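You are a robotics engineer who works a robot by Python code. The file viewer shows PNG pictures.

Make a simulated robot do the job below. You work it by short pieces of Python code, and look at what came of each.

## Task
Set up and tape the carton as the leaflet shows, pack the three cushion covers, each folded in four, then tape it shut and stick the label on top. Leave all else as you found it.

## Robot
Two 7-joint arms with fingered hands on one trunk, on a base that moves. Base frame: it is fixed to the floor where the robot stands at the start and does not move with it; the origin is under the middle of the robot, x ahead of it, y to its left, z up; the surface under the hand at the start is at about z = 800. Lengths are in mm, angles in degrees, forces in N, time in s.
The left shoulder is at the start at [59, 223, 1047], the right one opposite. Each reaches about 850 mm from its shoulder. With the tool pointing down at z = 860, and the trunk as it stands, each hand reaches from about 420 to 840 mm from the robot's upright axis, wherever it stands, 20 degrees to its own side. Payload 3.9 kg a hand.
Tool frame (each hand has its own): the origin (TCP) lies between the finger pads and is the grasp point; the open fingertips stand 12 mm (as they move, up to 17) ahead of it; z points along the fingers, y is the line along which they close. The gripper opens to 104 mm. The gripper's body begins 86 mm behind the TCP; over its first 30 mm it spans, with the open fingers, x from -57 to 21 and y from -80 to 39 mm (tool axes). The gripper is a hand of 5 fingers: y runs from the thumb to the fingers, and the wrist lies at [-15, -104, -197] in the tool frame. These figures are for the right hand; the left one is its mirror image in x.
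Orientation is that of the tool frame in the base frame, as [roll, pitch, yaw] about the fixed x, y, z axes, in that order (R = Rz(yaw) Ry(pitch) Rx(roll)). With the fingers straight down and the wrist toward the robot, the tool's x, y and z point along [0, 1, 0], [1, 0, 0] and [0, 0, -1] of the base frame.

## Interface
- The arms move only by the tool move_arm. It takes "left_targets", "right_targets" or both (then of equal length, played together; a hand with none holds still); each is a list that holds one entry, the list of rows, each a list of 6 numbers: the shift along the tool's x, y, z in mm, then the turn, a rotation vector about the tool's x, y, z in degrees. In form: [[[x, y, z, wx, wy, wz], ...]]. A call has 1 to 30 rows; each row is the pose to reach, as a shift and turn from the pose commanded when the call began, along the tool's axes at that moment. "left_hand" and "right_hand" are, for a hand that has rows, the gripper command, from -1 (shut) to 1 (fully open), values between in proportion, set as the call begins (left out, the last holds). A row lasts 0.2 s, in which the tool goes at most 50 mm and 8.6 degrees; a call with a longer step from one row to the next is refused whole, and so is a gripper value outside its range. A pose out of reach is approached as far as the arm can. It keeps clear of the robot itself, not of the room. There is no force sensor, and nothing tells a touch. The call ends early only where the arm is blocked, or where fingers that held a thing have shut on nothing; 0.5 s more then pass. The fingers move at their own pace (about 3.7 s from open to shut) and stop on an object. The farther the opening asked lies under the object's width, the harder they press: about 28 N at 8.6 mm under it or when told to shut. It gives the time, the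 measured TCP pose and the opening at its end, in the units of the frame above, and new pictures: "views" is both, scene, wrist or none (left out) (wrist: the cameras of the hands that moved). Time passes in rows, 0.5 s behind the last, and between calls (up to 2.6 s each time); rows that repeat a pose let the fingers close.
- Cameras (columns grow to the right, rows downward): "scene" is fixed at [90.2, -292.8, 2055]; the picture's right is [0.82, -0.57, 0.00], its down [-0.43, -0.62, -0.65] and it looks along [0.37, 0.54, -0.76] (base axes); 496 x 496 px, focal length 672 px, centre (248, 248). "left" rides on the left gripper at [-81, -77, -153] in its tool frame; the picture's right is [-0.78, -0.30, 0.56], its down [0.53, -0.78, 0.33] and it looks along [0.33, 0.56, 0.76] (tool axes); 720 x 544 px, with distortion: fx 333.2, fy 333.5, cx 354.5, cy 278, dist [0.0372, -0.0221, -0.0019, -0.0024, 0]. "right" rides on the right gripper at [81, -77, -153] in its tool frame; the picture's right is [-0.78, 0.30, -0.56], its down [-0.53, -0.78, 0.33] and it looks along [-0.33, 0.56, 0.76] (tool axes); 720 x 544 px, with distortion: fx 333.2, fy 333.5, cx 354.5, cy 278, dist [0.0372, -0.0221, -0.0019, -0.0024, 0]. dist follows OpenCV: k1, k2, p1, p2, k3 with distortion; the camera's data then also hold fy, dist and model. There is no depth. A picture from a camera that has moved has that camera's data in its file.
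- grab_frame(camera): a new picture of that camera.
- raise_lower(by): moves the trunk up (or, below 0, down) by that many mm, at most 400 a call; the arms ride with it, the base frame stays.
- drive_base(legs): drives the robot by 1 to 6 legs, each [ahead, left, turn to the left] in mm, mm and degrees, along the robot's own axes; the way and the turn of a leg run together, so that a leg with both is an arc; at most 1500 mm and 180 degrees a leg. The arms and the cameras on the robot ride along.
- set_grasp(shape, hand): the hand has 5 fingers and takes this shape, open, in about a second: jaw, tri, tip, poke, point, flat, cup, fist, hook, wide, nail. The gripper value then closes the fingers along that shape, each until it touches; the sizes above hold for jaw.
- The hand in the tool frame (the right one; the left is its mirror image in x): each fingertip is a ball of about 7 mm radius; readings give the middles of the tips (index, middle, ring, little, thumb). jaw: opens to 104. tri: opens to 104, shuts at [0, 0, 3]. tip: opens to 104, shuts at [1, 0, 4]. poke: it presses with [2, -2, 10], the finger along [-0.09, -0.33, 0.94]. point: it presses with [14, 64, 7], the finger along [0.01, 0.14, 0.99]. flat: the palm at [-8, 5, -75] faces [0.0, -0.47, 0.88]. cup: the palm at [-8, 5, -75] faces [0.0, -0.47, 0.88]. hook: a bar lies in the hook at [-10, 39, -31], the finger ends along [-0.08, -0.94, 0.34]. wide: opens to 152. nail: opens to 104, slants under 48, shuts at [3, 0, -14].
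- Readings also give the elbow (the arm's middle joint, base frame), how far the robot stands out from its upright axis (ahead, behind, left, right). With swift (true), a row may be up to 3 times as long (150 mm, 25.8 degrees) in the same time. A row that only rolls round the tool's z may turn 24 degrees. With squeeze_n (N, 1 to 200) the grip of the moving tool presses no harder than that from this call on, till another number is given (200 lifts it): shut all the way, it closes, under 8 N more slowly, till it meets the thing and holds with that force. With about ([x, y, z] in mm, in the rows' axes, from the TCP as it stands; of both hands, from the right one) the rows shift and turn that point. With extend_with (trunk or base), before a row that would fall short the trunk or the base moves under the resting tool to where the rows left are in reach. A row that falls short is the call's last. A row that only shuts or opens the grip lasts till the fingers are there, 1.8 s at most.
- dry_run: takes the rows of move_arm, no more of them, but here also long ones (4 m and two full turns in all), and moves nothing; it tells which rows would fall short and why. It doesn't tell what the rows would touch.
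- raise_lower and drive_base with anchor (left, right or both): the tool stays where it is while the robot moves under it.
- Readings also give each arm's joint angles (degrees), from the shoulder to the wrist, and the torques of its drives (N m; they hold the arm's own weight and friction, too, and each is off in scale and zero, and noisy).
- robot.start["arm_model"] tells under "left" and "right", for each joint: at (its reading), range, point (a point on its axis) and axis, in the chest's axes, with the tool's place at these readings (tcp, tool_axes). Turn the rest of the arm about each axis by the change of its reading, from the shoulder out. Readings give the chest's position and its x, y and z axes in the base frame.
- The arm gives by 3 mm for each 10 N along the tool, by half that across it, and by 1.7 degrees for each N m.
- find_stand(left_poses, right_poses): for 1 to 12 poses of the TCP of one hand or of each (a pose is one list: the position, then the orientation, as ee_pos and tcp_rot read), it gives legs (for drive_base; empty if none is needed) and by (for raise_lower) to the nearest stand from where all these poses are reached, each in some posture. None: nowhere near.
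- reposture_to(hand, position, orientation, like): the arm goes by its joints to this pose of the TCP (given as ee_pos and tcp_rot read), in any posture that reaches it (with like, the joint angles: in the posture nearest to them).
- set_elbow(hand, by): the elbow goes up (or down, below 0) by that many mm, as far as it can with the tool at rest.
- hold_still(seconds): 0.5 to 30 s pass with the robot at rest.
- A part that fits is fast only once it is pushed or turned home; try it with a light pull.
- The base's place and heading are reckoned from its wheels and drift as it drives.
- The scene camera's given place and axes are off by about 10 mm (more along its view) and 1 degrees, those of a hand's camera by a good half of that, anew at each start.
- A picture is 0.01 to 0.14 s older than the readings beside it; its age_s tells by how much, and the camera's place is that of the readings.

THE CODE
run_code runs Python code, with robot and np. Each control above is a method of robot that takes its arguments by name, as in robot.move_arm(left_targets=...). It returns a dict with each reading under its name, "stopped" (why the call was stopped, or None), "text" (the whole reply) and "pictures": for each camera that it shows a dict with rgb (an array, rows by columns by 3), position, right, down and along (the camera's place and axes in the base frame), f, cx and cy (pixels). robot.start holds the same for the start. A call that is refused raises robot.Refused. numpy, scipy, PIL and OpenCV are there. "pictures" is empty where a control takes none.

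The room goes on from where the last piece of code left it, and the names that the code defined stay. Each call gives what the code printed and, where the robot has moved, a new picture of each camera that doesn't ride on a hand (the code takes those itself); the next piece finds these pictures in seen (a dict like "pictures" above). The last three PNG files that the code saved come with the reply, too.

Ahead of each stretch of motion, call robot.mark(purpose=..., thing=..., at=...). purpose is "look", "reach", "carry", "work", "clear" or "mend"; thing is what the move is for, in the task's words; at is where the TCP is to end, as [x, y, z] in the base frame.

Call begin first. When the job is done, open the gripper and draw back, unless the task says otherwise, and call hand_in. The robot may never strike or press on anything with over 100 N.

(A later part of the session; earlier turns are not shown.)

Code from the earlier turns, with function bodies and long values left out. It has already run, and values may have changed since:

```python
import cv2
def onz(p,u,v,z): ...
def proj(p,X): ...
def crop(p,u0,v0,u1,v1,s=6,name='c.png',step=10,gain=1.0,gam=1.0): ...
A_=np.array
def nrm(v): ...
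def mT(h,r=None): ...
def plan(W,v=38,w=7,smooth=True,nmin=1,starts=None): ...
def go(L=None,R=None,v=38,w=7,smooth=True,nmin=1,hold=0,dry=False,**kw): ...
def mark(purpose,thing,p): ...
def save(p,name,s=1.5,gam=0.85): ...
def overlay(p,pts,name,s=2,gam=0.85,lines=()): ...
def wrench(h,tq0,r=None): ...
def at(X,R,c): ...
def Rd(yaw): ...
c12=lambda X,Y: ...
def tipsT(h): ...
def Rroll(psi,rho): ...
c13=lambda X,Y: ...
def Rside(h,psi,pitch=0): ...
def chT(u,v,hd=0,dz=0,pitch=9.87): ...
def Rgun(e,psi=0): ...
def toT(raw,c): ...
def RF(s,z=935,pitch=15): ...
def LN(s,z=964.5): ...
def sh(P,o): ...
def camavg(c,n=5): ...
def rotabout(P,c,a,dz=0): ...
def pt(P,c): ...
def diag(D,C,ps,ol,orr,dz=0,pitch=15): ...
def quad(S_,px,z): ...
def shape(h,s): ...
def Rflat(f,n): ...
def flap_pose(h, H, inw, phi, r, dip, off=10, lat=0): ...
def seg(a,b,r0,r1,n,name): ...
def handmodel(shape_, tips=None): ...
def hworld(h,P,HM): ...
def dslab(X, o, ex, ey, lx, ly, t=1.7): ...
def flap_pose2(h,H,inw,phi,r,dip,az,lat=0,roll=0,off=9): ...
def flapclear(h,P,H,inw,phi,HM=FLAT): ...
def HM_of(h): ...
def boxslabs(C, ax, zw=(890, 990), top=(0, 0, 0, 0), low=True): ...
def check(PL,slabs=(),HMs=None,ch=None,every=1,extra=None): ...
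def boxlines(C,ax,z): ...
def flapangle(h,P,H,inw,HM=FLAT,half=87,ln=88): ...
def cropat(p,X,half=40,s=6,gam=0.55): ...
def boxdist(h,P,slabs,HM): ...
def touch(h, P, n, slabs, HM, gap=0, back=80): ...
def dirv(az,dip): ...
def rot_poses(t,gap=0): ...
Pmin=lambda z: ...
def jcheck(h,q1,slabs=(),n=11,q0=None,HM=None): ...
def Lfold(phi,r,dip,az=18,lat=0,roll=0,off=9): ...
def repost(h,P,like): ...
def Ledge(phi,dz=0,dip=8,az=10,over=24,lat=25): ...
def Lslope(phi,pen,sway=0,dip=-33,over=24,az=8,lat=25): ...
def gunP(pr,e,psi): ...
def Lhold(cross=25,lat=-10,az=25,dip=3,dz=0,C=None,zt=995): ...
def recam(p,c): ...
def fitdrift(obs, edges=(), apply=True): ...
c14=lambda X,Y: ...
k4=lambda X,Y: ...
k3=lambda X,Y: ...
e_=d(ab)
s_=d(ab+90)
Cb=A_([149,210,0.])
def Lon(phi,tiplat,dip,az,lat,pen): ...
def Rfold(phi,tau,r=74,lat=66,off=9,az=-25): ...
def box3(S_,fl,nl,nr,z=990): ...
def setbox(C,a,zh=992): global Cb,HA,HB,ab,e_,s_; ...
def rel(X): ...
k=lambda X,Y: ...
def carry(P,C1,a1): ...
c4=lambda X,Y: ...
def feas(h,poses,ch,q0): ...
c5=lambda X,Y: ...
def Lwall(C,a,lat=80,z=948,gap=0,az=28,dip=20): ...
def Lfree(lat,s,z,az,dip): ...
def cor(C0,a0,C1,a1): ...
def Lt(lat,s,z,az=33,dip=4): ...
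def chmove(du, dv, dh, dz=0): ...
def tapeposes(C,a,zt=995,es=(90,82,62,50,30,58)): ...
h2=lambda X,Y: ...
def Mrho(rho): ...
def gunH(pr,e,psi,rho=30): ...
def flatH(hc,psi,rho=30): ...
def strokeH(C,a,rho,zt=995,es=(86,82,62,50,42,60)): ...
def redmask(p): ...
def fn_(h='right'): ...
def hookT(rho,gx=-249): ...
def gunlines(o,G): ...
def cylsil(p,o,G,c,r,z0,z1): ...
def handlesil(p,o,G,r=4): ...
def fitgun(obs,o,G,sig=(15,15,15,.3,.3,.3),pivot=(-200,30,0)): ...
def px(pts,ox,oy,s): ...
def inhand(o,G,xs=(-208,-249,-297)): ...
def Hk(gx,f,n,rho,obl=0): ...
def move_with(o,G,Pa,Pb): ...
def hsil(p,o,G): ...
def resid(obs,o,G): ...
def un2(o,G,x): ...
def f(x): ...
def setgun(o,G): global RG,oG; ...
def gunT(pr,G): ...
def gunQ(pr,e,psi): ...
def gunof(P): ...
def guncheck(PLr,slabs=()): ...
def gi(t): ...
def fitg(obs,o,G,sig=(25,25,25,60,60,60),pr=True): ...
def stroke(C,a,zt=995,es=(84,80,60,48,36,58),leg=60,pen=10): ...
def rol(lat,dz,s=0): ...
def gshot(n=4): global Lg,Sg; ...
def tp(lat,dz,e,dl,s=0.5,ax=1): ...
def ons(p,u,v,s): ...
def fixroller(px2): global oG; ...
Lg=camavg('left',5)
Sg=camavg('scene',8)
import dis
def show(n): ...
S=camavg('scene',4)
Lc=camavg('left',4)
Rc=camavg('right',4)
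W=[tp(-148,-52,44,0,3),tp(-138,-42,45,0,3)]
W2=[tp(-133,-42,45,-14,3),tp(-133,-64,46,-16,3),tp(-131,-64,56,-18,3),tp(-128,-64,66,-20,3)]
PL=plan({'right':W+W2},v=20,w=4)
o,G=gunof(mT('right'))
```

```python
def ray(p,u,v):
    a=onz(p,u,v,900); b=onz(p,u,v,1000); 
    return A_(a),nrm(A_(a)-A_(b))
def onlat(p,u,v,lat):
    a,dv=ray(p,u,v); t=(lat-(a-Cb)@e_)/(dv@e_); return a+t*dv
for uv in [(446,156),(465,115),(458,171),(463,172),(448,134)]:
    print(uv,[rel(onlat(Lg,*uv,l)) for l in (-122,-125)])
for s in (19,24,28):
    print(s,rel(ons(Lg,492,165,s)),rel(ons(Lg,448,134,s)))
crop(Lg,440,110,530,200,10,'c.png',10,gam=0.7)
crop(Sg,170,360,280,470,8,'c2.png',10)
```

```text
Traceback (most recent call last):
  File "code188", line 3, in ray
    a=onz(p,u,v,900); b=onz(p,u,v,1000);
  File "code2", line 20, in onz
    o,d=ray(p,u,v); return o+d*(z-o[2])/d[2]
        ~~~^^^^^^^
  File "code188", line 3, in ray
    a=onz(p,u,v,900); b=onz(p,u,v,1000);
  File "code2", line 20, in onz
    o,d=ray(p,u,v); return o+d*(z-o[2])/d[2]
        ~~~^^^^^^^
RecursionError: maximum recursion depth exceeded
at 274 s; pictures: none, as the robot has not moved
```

```python
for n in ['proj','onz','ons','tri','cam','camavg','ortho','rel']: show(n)
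print({k:(v if k!='rgb' else v.shape) for k,v in Lg.items()})
print({k:(v if k!='rgb' else v.shape) for k,v in Sg.items()})
dis.dis(proj)
```

```text
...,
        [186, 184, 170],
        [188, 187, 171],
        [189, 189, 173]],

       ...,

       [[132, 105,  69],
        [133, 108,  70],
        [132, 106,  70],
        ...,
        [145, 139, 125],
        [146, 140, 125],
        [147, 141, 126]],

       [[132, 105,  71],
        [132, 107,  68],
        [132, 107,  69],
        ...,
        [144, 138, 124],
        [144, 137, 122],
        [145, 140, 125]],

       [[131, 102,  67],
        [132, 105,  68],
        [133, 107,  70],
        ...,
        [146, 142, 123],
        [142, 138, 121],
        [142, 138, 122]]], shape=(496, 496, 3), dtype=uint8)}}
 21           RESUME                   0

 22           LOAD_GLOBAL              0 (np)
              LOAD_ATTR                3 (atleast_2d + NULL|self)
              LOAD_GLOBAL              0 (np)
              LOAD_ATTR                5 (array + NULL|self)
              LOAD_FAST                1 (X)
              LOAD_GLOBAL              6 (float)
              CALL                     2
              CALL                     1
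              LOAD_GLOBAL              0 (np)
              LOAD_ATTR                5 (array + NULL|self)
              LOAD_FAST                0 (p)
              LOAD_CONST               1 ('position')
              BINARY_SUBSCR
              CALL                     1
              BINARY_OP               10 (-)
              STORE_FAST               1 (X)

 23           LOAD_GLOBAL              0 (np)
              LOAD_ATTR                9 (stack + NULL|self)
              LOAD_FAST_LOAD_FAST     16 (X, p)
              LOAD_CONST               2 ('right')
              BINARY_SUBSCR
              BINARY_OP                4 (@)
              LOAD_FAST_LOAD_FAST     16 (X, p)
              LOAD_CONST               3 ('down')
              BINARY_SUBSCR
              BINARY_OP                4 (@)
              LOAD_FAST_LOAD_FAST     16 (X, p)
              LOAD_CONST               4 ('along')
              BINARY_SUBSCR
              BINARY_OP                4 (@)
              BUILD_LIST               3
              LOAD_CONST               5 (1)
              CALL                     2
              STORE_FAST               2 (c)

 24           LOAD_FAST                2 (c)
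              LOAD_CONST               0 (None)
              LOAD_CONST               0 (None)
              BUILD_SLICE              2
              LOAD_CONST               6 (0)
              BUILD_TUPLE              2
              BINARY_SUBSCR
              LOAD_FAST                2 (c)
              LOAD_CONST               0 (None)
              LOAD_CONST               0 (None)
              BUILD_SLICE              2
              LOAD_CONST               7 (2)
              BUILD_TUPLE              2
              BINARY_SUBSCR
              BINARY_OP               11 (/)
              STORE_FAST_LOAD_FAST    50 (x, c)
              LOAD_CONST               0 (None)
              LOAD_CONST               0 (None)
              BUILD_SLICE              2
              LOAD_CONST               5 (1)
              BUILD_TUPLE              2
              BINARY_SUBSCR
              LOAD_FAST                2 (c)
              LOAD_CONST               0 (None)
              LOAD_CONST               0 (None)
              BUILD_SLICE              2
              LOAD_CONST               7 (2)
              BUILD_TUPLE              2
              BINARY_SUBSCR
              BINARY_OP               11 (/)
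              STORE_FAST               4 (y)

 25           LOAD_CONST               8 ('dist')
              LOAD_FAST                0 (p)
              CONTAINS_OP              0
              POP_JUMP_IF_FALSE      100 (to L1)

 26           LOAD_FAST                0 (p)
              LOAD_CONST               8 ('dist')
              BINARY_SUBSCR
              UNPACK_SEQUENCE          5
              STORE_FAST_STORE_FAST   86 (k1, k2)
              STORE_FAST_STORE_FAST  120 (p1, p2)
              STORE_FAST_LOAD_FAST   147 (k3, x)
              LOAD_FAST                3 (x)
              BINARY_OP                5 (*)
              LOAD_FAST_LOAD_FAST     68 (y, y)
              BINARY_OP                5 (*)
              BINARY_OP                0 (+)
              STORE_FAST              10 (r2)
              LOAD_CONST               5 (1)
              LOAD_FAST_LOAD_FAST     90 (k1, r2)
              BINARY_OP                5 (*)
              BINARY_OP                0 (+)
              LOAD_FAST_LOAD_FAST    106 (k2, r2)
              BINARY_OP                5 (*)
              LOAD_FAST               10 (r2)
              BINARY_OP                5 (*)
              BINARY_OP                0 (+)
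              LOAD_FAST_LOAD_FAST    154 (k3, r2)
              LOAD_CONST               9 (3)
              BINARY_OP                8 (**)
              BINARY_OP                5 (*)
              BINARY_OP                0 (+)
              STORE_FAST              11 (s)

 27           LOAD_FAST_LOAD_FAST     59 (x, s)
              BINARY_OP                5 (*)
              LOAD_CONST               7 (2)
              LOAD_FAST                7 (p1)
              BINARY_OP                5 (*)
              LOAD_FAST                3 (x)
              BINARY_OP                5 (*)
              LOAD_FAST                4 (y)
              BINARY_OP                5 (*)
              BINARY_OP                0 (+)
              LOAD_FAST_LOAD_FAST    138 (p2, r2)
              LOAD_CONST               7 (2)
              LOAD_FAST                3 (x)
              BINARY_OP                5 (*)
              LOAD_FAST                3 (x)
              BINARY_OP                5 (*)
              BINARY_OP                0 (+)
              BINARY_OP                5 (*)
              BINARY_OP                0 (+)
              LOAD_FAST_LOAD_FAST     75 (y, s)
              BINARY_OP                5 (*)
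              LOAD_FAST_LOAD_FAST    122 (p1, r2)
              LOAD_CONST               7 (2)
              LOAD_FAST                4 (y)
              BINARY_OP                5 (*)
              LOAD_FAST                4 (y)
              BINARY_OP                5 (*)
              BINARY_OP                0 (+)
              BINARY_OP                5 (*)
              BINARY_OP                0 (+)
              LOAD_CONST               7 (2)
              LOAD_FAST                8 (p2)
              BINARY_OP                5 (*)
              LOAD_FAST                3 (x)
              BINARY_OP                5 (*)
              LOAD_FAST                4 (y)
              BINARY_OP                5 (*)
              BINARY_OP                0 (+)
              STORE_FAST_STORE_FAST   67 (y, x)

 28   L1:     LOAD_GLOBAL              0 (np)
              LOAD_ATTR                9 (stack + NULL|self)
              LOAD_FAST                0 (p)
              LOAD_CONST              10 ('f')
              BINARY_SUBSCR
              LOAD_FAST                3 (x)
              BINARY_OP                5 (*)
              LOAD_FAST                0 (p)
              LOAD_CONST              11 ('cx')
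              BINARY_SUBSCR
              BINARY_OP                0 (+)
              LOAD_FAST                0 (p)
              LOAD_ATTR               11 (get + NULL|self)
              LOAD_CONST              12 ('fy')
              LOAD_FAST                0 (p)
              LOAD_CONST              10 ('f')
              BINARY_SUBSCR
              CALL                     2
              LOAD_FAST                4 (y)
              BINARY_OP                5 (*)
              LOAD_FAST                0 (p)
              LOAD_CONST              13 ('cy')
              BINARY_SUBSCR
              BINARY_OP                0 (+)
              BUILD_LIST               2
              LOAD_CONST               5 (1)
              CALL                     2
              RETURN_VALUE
at 274 s; pictures: none, as the robot has not moved
```

```python
def ray(p,u,v):
    K=np.array([[p['f'],0,p['cx']],[0,p.get('fy',p['f']),p['cy']],[0,0,1.]])
    if 'dist' in p:
        x,y=cv2.undistortPointsIter(np.array([[[u,v]]],float),K,np.array(p['dist'],float),None,None,(3,50,1e-9))[0,0] if hasattr(cv2,'undistortPointsIter') else cv2.undistortPoints(np.array([[[u,v]]],float),K,np.array(p['dist'],float))[0,0]
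    else: x,y=(u-p['cx'])/p['f'],(v-p['cy'])/p['f']
    dd=x*np.array(p['right'])+y*np.array(p['down'])+np.array(p['along'])
    return np.array(p['position'],float),dd/np.linalg.norm(dd)
print(proj(Lg,onz(Lg,600,100,900)),proj(Sg,onz(Sg,100,400,900)))
def onlat(p,u,v,lat):
    a,dv=ray(p,u,v); t=(lat-(a-Cb)@e_)/(dv@e_); return a+t*dv
for uv in [(446,156),(465,115),(458,171),(463,172),(448,134)]:
    print(uv,[rel(onlat(Lg,*uv,l)) for l in (-122,-125)])
for s in (19,24,28):
    print(s,ons(Lg,492,165,s),ons(Lg,448,134,s))
print(rel(A_(Lg['position'])))
crop(Lg,440,110,530,200,10,'c.png',10,gam=0.7)
crop(Sg,170,360,280,470,8,'c2.png',10)
```

```text
[[600. 100.]] [[100. 400.]]
(446, 156) [array([-122.,   16.,  963.]), array([-125.,   22.,  965.])]
(465, 115) [array([-122.,  -37.,  961.]), array([-125.,  -29.,  964.])]
(458, 171) [array([-122.,   13.,  950.]), array([-125.,   19.,  953.])]
(463, 172) [array([-122.,    8.,  946.]), array([-125.,   15.,  949.])]
(448, 134) [array([-122.,   -1.,  967.]), array([-125.,    6.,  970.])]
19 [ 25.03 243.14 947.73] [ 36.37 243.93 973.8 ]
24 [ 22.92 248.   950.09] [ 33.93 248.77 975.4 ]
28 [ 21.23 251.89 951.98] [ 31.97 252.64 976.68]
[-203.  191. 1029.]
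at 274 s; pictures: c.png, c2.png
```

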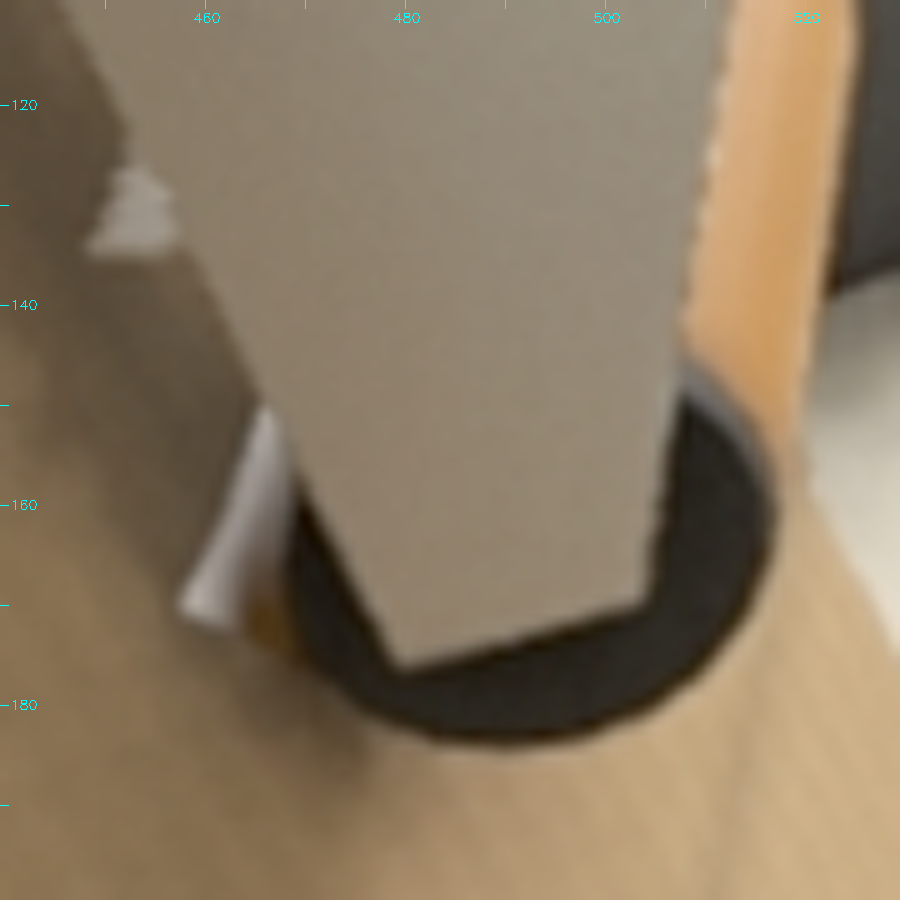

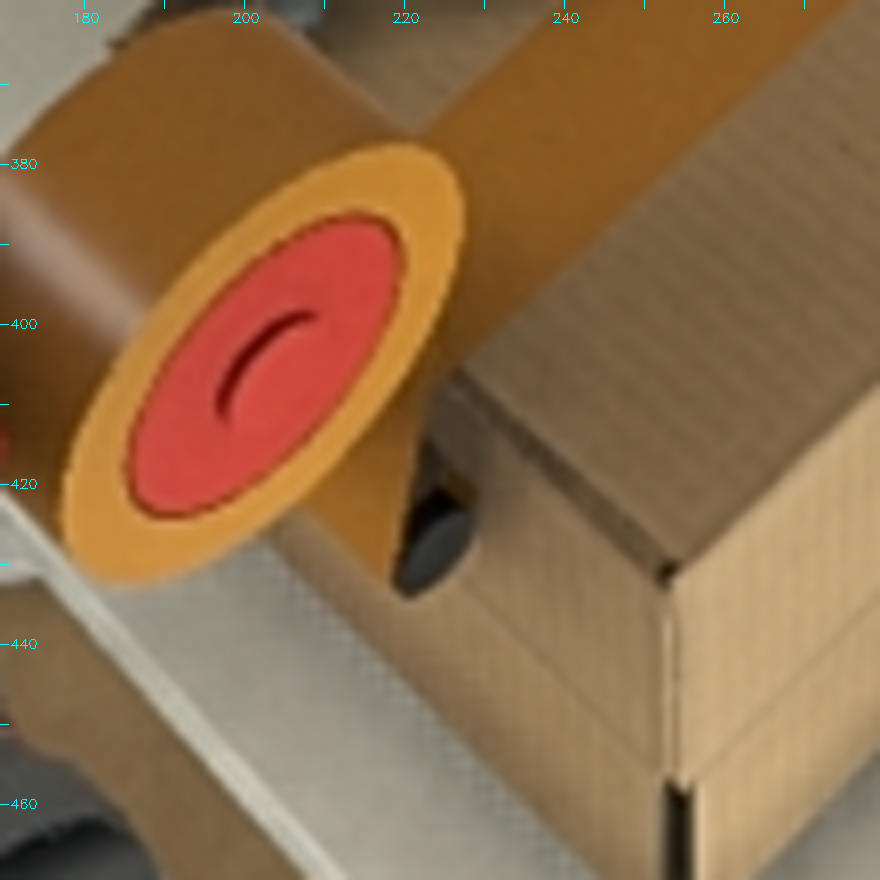

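```python
def ons2(p,u,v,s):
    a,dv=ray(p,u,v); t=(s-(a-Cb)@s_)/(dv@s_); X=a+t*dv; return A_([(X-Cb)@e_,(X-Cb)@s_,X[2]]).round(1)
for s in (16,19,22):
    print('s',s)
    print(' old',ons2(Lc,446,156,s),ons2(Lc,537,190.5,s),'roller',ons2(Lc,566,177,s))
    print(' new',ons2(Lg,457.5,170.5,s),ons2(Lg,470,176,s),'roller',ons2(Lg,492,164,s))
print('top tape end',ons2(Lc,415,107,19),ons2(Lc,439,71,-29))
crop(Lc,290,50,470,200,6,'c.png',10,gam=0.8)
crop(S,190,340,280,430,10,'c2.png',10)
```

```text
s 16
 old [-122.5   16.   962.5] [-154.5   16.   921.6] roller [-168.6   16.   923.2]
 new [-123.5   16.   952. ] [-127.8   16.   945.7] roller [-140.9   16.   946.8]
s 19
 old [-123.9   19.   963.6] [-155.3   19.   923.4] roller [-169.2   19.   925. ]
 new [-124.8   19.   953.3] [-129.1   19.   947.2] roller [-142.    19.   948.3]
s 22
 old [-125.3   22.   964.7] [-156.1   22.   925.2] roller [-169.8   22.   926.8]
 new [-126.2   22.   954.6] [-130.4   22.   948.6] roller [-143.1   22.   949.7]
top tape end [-123.5   19.   993.9] [-124.4  -29.   993.2]
at 274 s; pictures: c.png, c2.png
```

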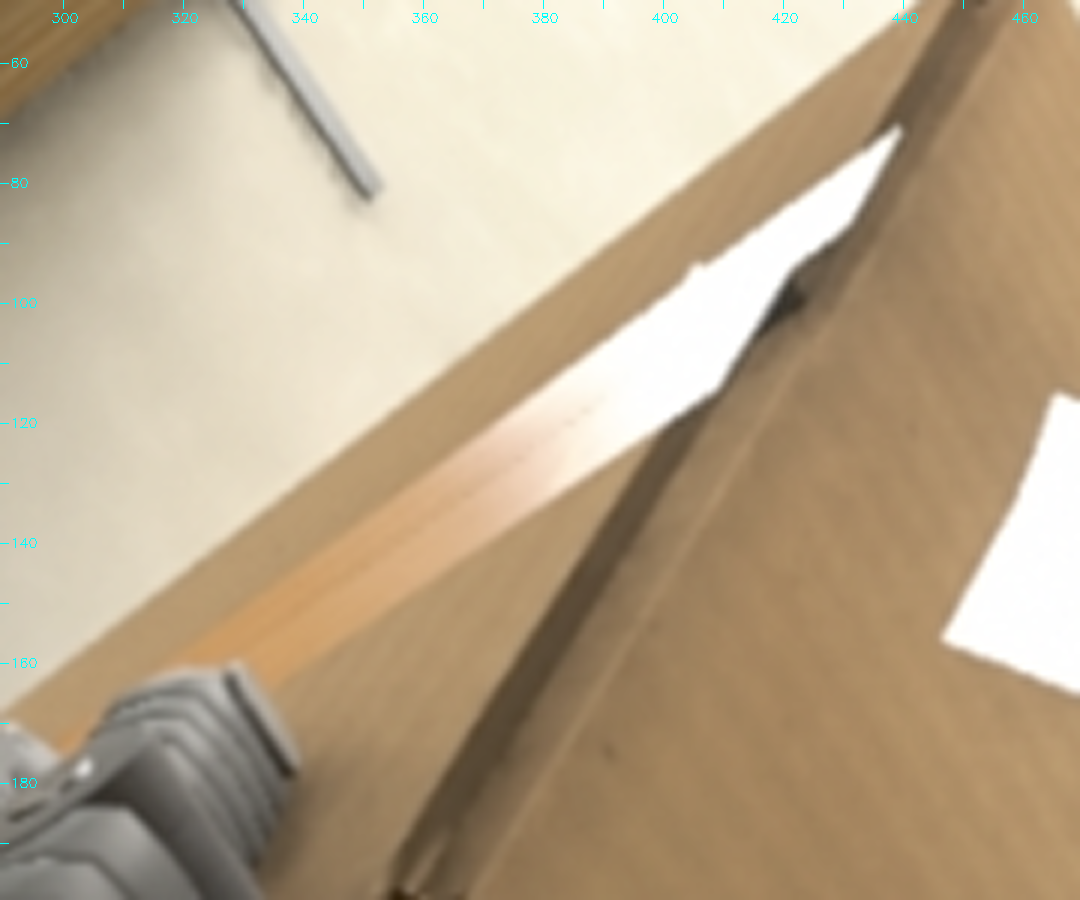

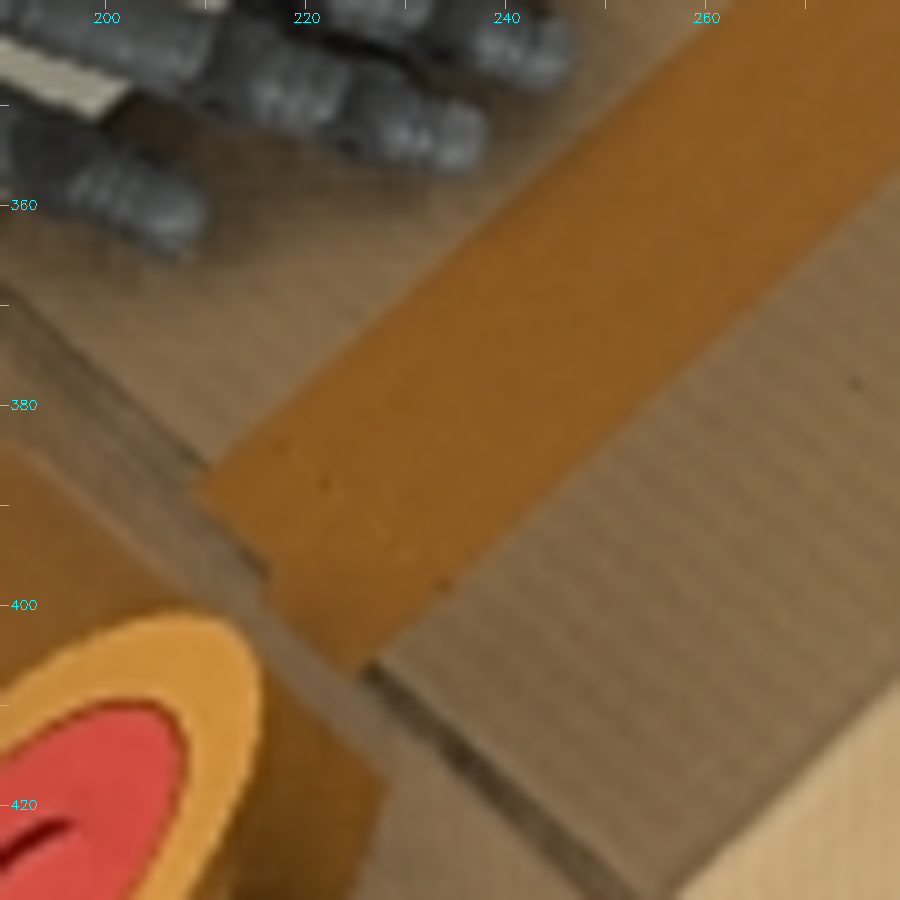

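```python
W=[tp(-141,-10,45,0,4),tp(-136,12,45,0,4),tp(-122,24,45,0,4),tp(-108,25,45,0,4)]
PL=plan({'right':W},v=20,w=4); check(PL); guncheck(PL['right'])
mark('mend','tape end on the bottom seam',W[-1][0])
r=go(R=W,v=18,w=4)
gshot()
o,G=gunof(mT('right'))
overlay(Lg,{'A':rol(-99,0,19),'A2':rol(-99,0,-29)},'l.png',2,lines=gunlines(o,G))
crop(Lg,290,0,500,200,5,'c.png',10,gam=0.8)
crop(Sg,170,330,280,440,8,'c2.png',10)
```

```text
right n 6 ikerr 0 marg 15 q [ 124.   21. -115.  119.  143.   26.   13.] {}
gun {'left': (32, 5)}
R p [-147.1  274.1 1207.9] dp [-0.3 -0.7  0.6] dr [ 0.   0.1 -0.1] w 7.6 q [ 120.   23. -110.  120.  149.   23.    4.] tq [13.5  1.1  9.6 -3.4 -0.5  1.9 -0.4]
model roller [-108.    3. 1020.]
at 275 s; pictures: scene, l.png, c.png, c2.png
```

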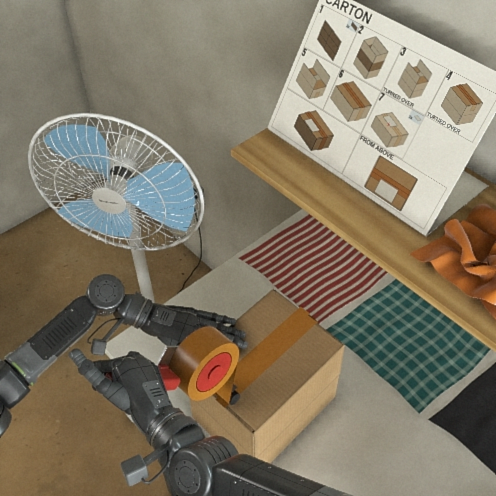

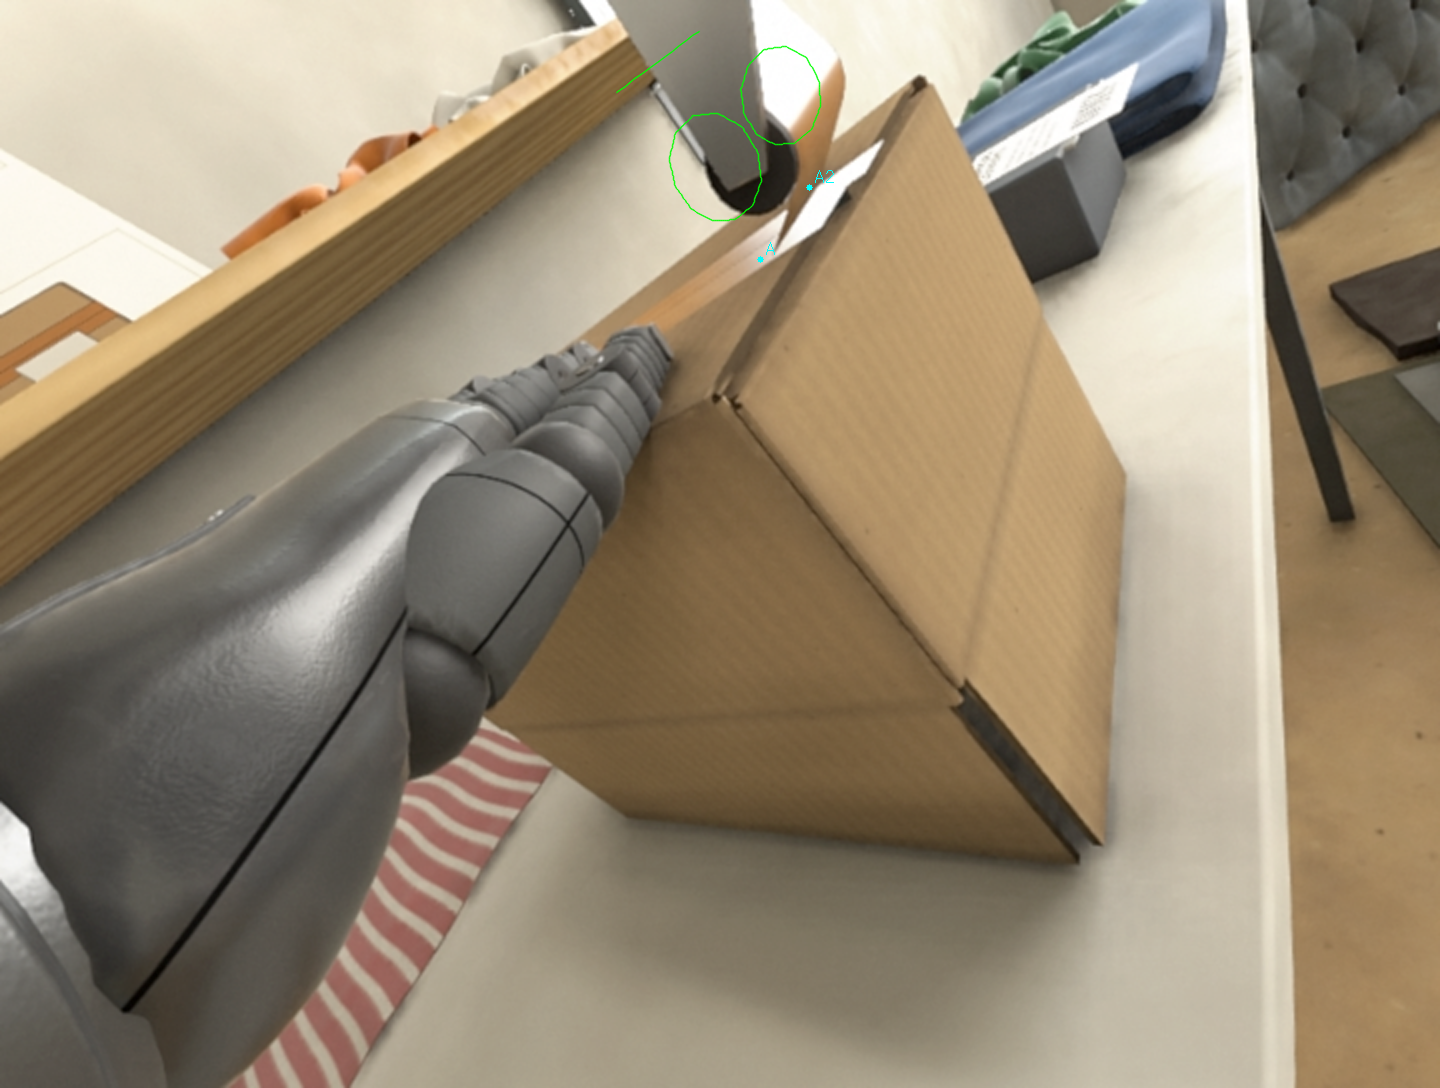

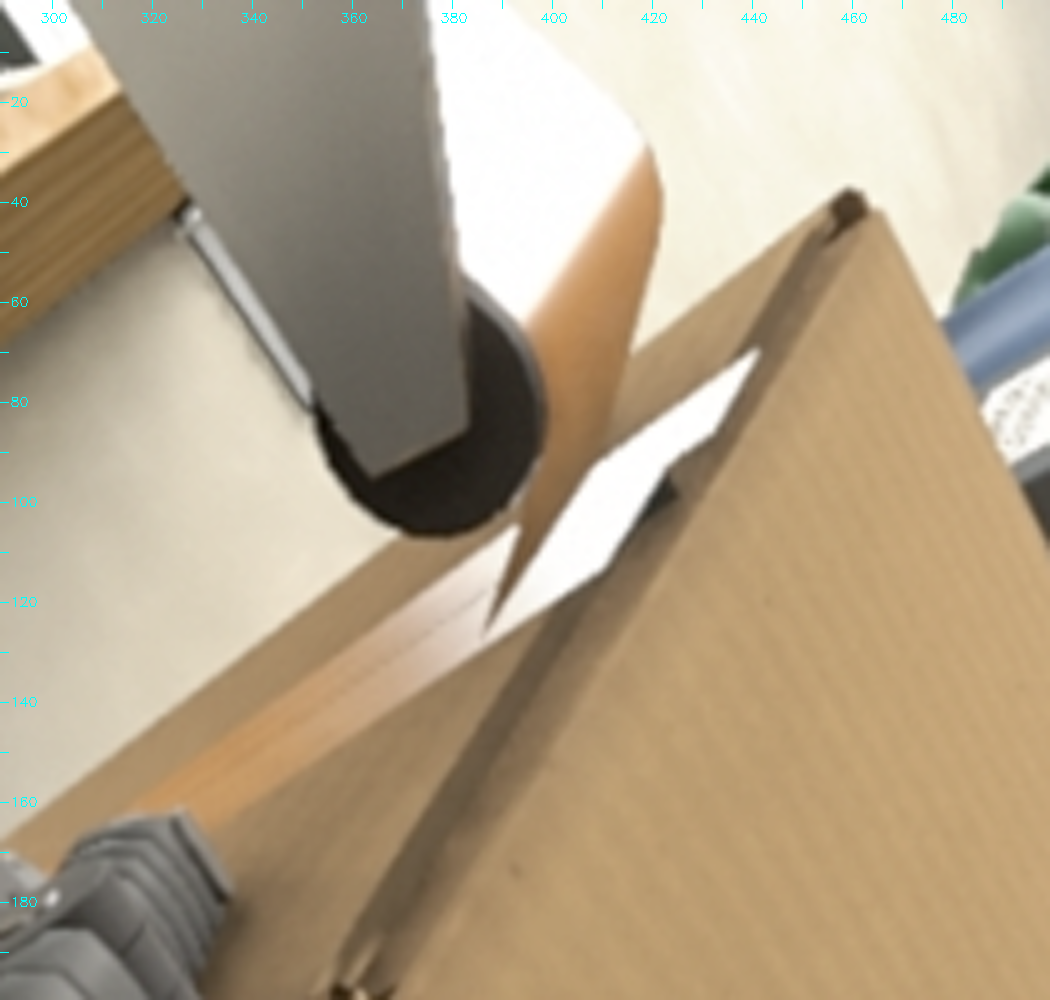

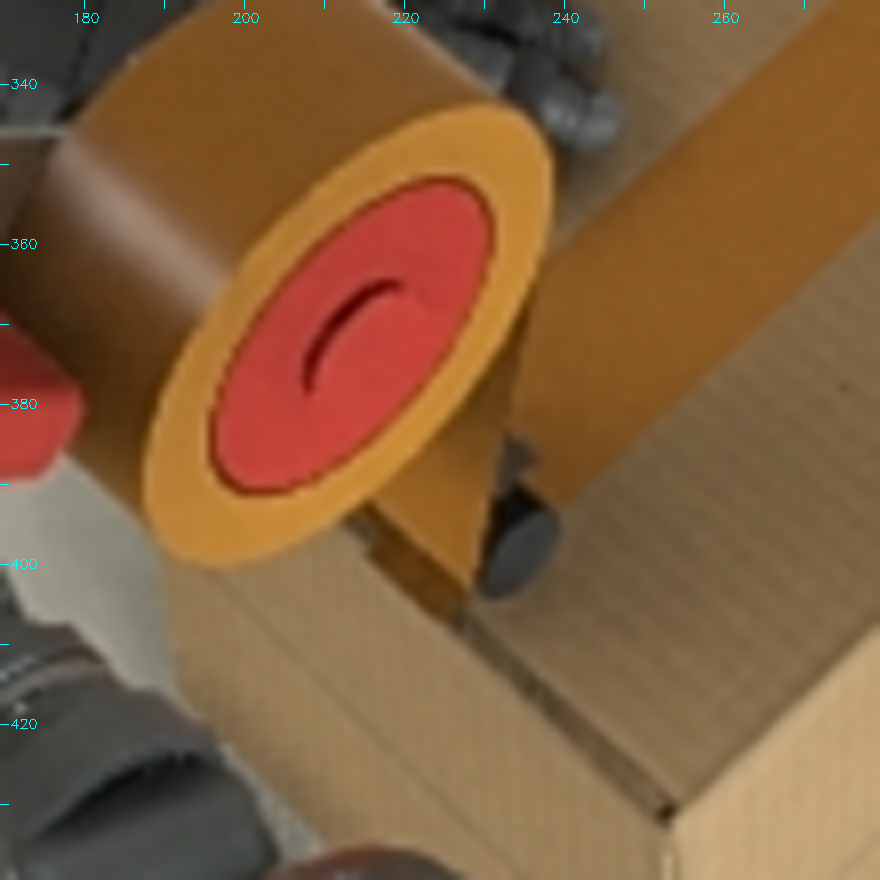

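```python
for s in (17,20,23): print(ons2(Lg,375.5,81,s), ons2(Lg,386.5,127,s))
print([ (rel(onz(Lg,u,v,994.5))) for u,v in [(386.5,127),(408,93),(410,114),(441,69.5),(422,93),(432,87)]])
print([ (rel(onz(Sg,u,v,994.5))) for u,v in [(240,393),(226,408),(253,430)]])
print([rel(onz(Sg,234,397,z)) for z in (1008,1012,1016)])
```

```text
[-111.2   17.  1014.7] [-102.2   17.   993.3]
[-112.7   20.  1014.9] [-103.9   20.   993.9]
[-114.3   23.  1015.2] [-105.6   23.   994.5]
[array([-105.,   23.,  994.]), array([-104.,  -23.,  994.]), array([-123.,   29.,  994.]), array([-128.,  -20.,  994.]), array([-122.,    3.,  994.]), array([-129.,    6.,  994.])]
[array([-88., -23., 994.]), array([-125.,  -26.,  994.]), array([-123.,  -88.,  994.])]
[array([-106.,  -26., 1008.]), array([-107.,  -28., 1012.]), array([-109.,  -30., 1016.])]
at 275 s; pictures: none, as the robot has not moved
```

```python
W=[tp(-106,12,45,-4,5),tp(-106,12,45,12,5),tp(-114,12,45,13,5),tp(-123,12,45,13,5)]
mark('work','tape on the bottom seam',W[-1][0])
r=go(R=W,v=7,w=4)
def look(box=(290,0,530,220),n=3):
    gshot(n)
    crop(Lg,*box,4.5,'c.png',10,gam=0.8)
    crop(Sg,170,340,280,450,7,'c2.png',10)
look()
```

```text
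R p [-172.2  272.9 1185.6] dp [-1.2 -1.2  0.5] dr [-0.3 -1.  -0.1] w 7.5 q [ 120.   20. -113.  123.  151.   30.    1.] tq [10.5  0.8  5.7 -2.   0.4  1.   0.2]
model roller [-130.    2. 1002.]
at 277 s; pictures: scene, c.png, c2.png
```

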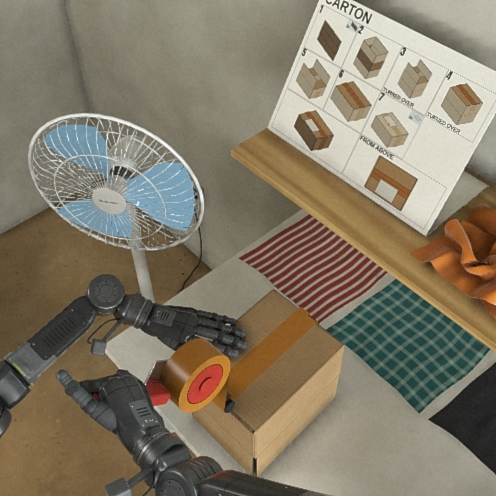

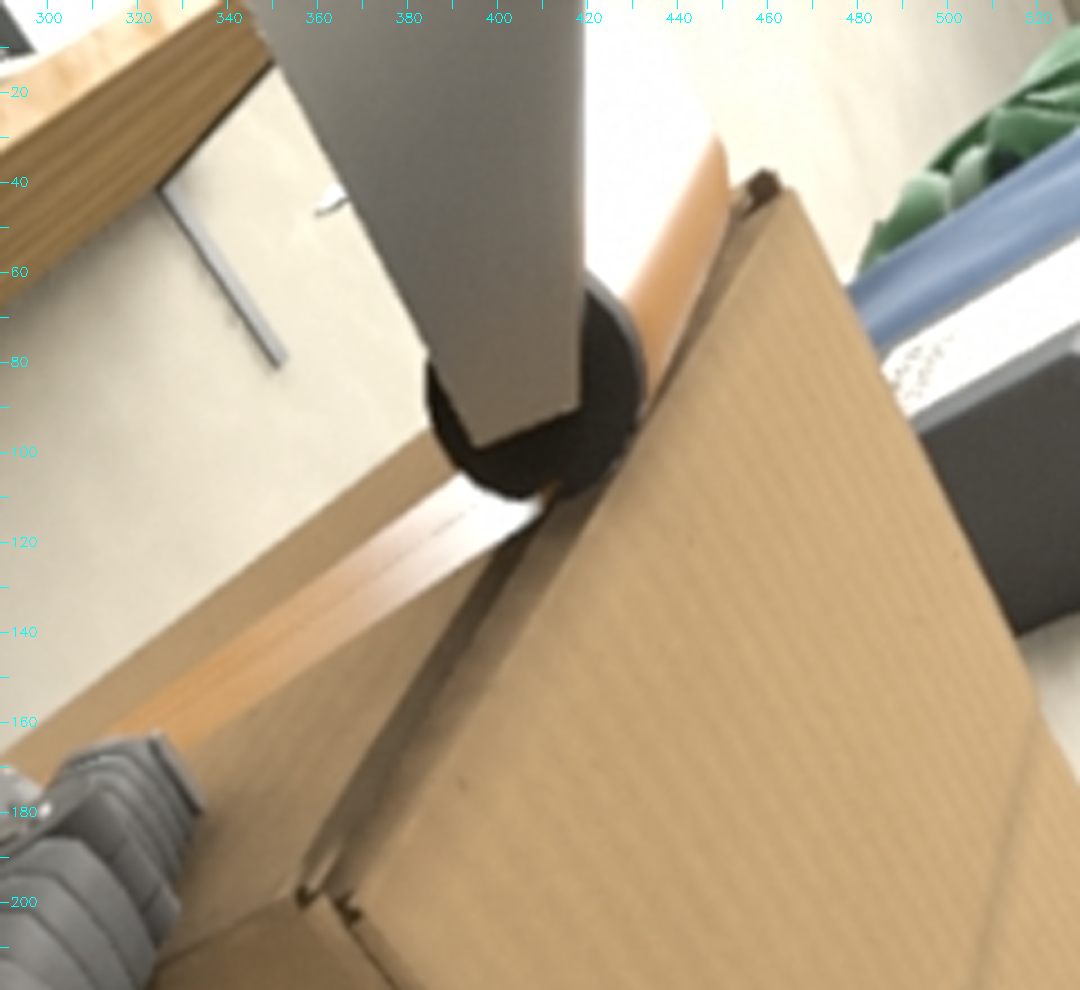

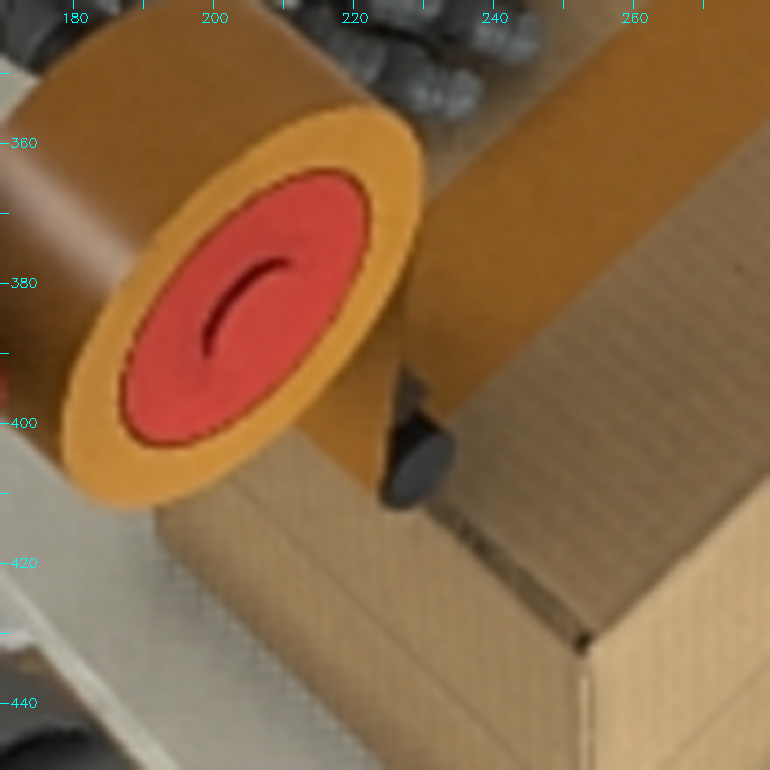

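```python
print([ons2(Lg,408.5,85,s) for s in (20,23,26)])
W=[tp(-131,11,45,12,5),tp(-135,7,45,10,5),tp(-138,0,45,4,5),tp(-137,-8,45,-6,5),tp(-137,-16,45,-18,5),tp(-137,-26,45,-20,5)]
mark('work','tape on the bottom seam',W[-1][0])
r=go(R=W,v=6,w=4)
look()
```

```text
[array([-125.9,   20. , 1004.2]), array([-127.2,   23. , 1004.6]), array([-128.5,   26. , 1005.1])]
R p [-162.7  273.9 1171.1] dp [-1.1 -0.8  0.7] dr [ 0.1  1.2 -0.3] w 7.6 q [ 117.   20. -113.  122.  147.   30.    3.] tq [13.9  1.9  9.1 -3.5 -0.8  2.  -0.7]
model roller [-127.    4.  979.]
at 279 s; pictures: scene, c.png, c2.png
```

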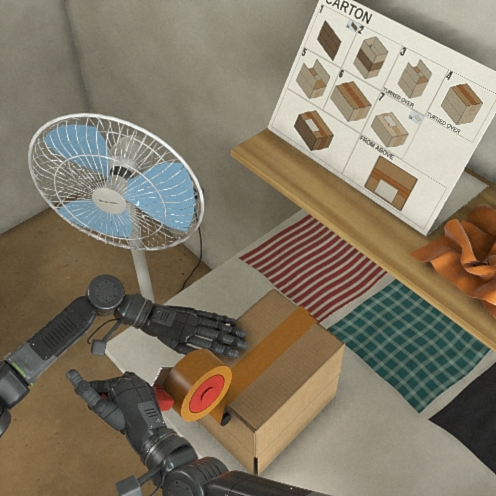

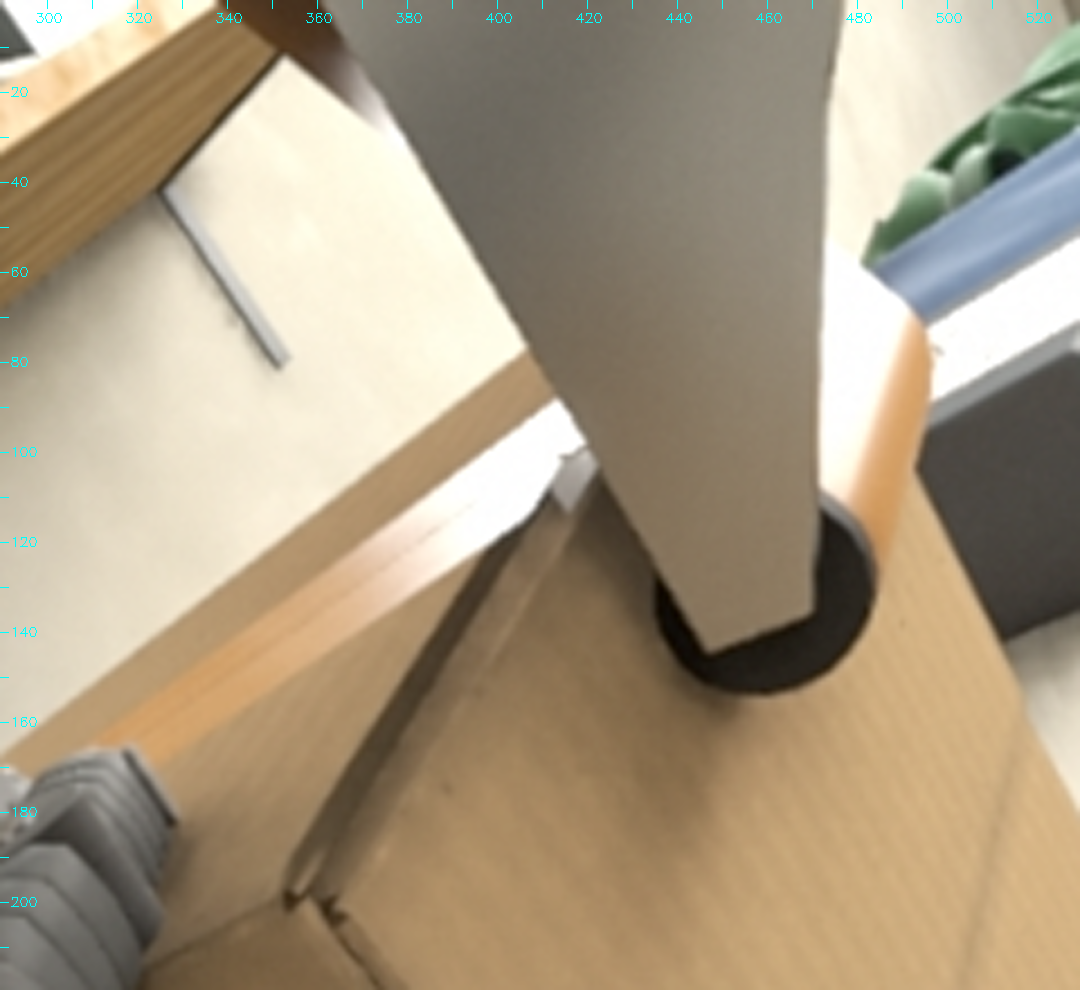

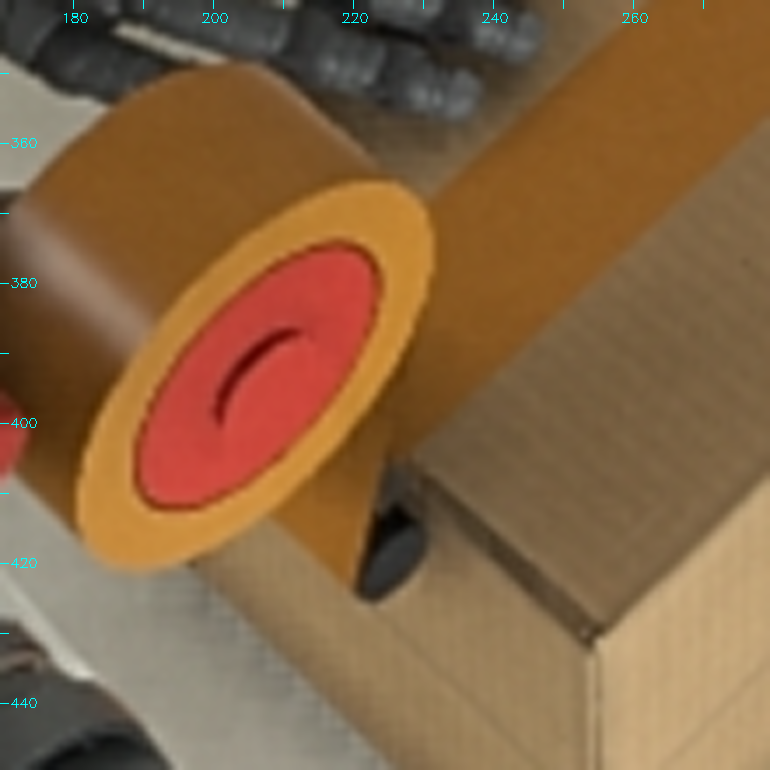

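```python
gshot(6)
for s in (20,23,26): print(ons2(Lg,459.5,131,s),'teeth',ons2(Lg,412,109.5,s))
print('tri roller', [rel(onz(Sg,225.7,419.8,z)) for z in (964,968,972)])
print('corner',rel(onz(Sg,254.3,430,994.5)),rel(onz(Lg,354,199,994.5)))
crop(Lg,390,80,490,170,11,'c.png',10,gam=0.7)
crop(Sg,205,390,255,440,18,'c2.png',10,gam=0.75)
```

```text
model roller [-127.    4.  979.]
[-135.9   20.   972. ] teeth [-121.1   20.   993.6]
[-137.1   23.   973. ] teeth [-122.5   23.   994.2]
[-138.3   26.   974. ] teeth [-124.    26.   994.8]
tri roller [array([-131.,  -29.,  964.]), array([-133.,  -31.,  968.]), array([-134.,  -32.,  972.])]
corner [-121.  -89.  994.] [-121.   97.  994.]
at 279 s; pictures: c.png, c2.png
```

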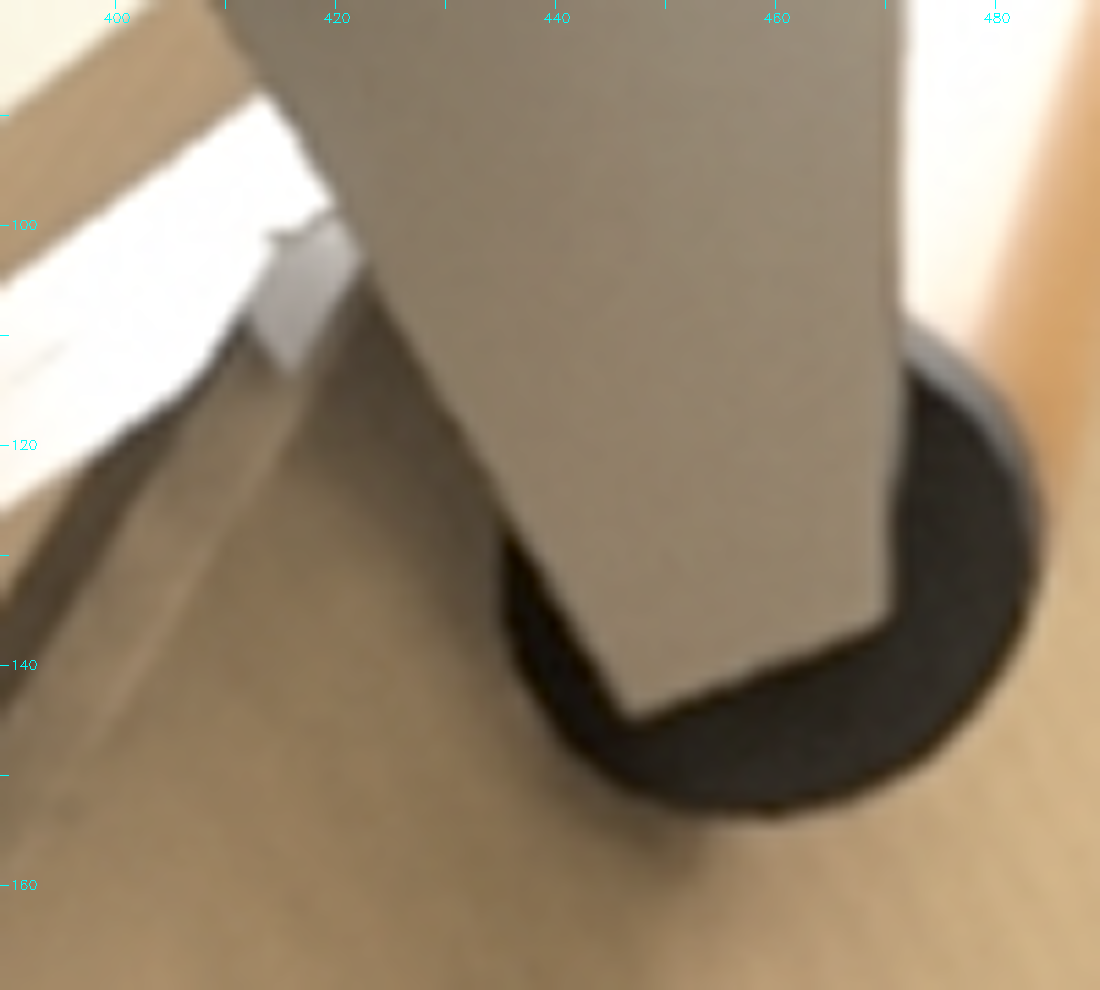

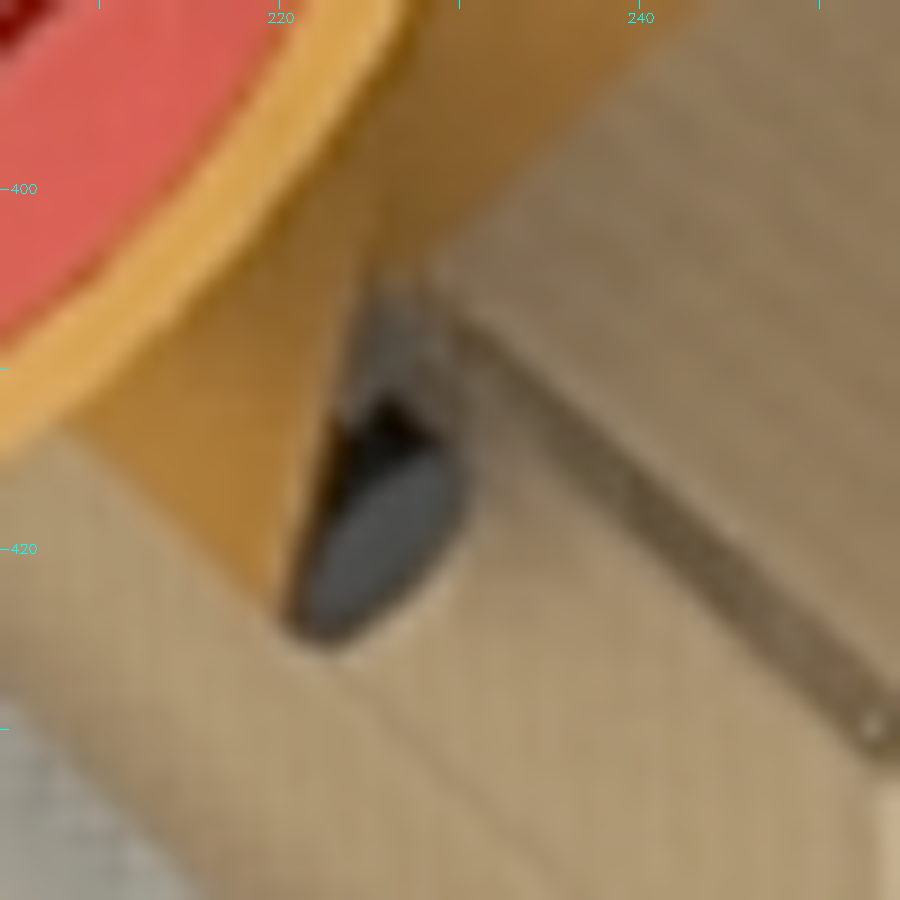

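```python
W=[tp(-139,-22,42,-6,5),tp(-143,-16,31,0,5)]
W2=[tp(-136,-9,30,-16,5),tp(-136,-62,30,-18,5)]
PL=plan({'right':W+W2},v=20,w=4); check(PL); guncheck(PL['right'])
go(R=W+W2,dry=True)
print([w[0].round() for w in W+W2])
```

```text
right n 10 ikerr 0 marg 15 q [ 111.    9. -124.  127.  142.   50.  -15.] {}
gun {'left': (28, 0)}
6 rows: every row is in reach
right fingertips at the last pose, as now bent (base frame): [[101.0, 201.0, 1103.0], [116.0, 199.0, 1095.0], [130.0, 201.0, 1086.0], [144.0, 223.0, 1082.0], [70.0, 235.0, 1156.0]]
[array([-183.,  273., 1154.]), array([-221.,  271., 1112.]), array([-208.,  271., 1128.]), array([-207.,  272., 1077.])]
at 279 s; pictures: scene
```

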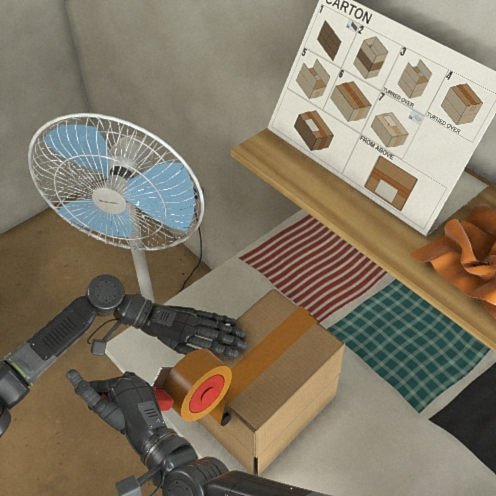

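```python
W=[tp(-138,-22,42,-6,5),tp(-139,-16,31,0,5)]
mark('work','tape leg on the near wall',W[-1][0])
r=go(R=W,v=14,w=5)
gshot(5)
crop(Lg,380,60,520,190,8,'c.png',10,gam=0.7)
crop(Sg,195,380,265,450,13,'c2.png',10,gam=0.75)
```

```text
R p [-217.5  270.2 1112.2] dp [-0.6 -0.7  0.6] dr [0.1 0.3 0.1] w 7.5 q [ 117.   10. -121.  130.  147.   49.  -13.] tq [11.6  2.4  7.9 -1.6 -0.8  1.6 -0.5]
model roller [-139.    5.  978.]
at 281 s; pictures: scene, c.png, c2.png
```

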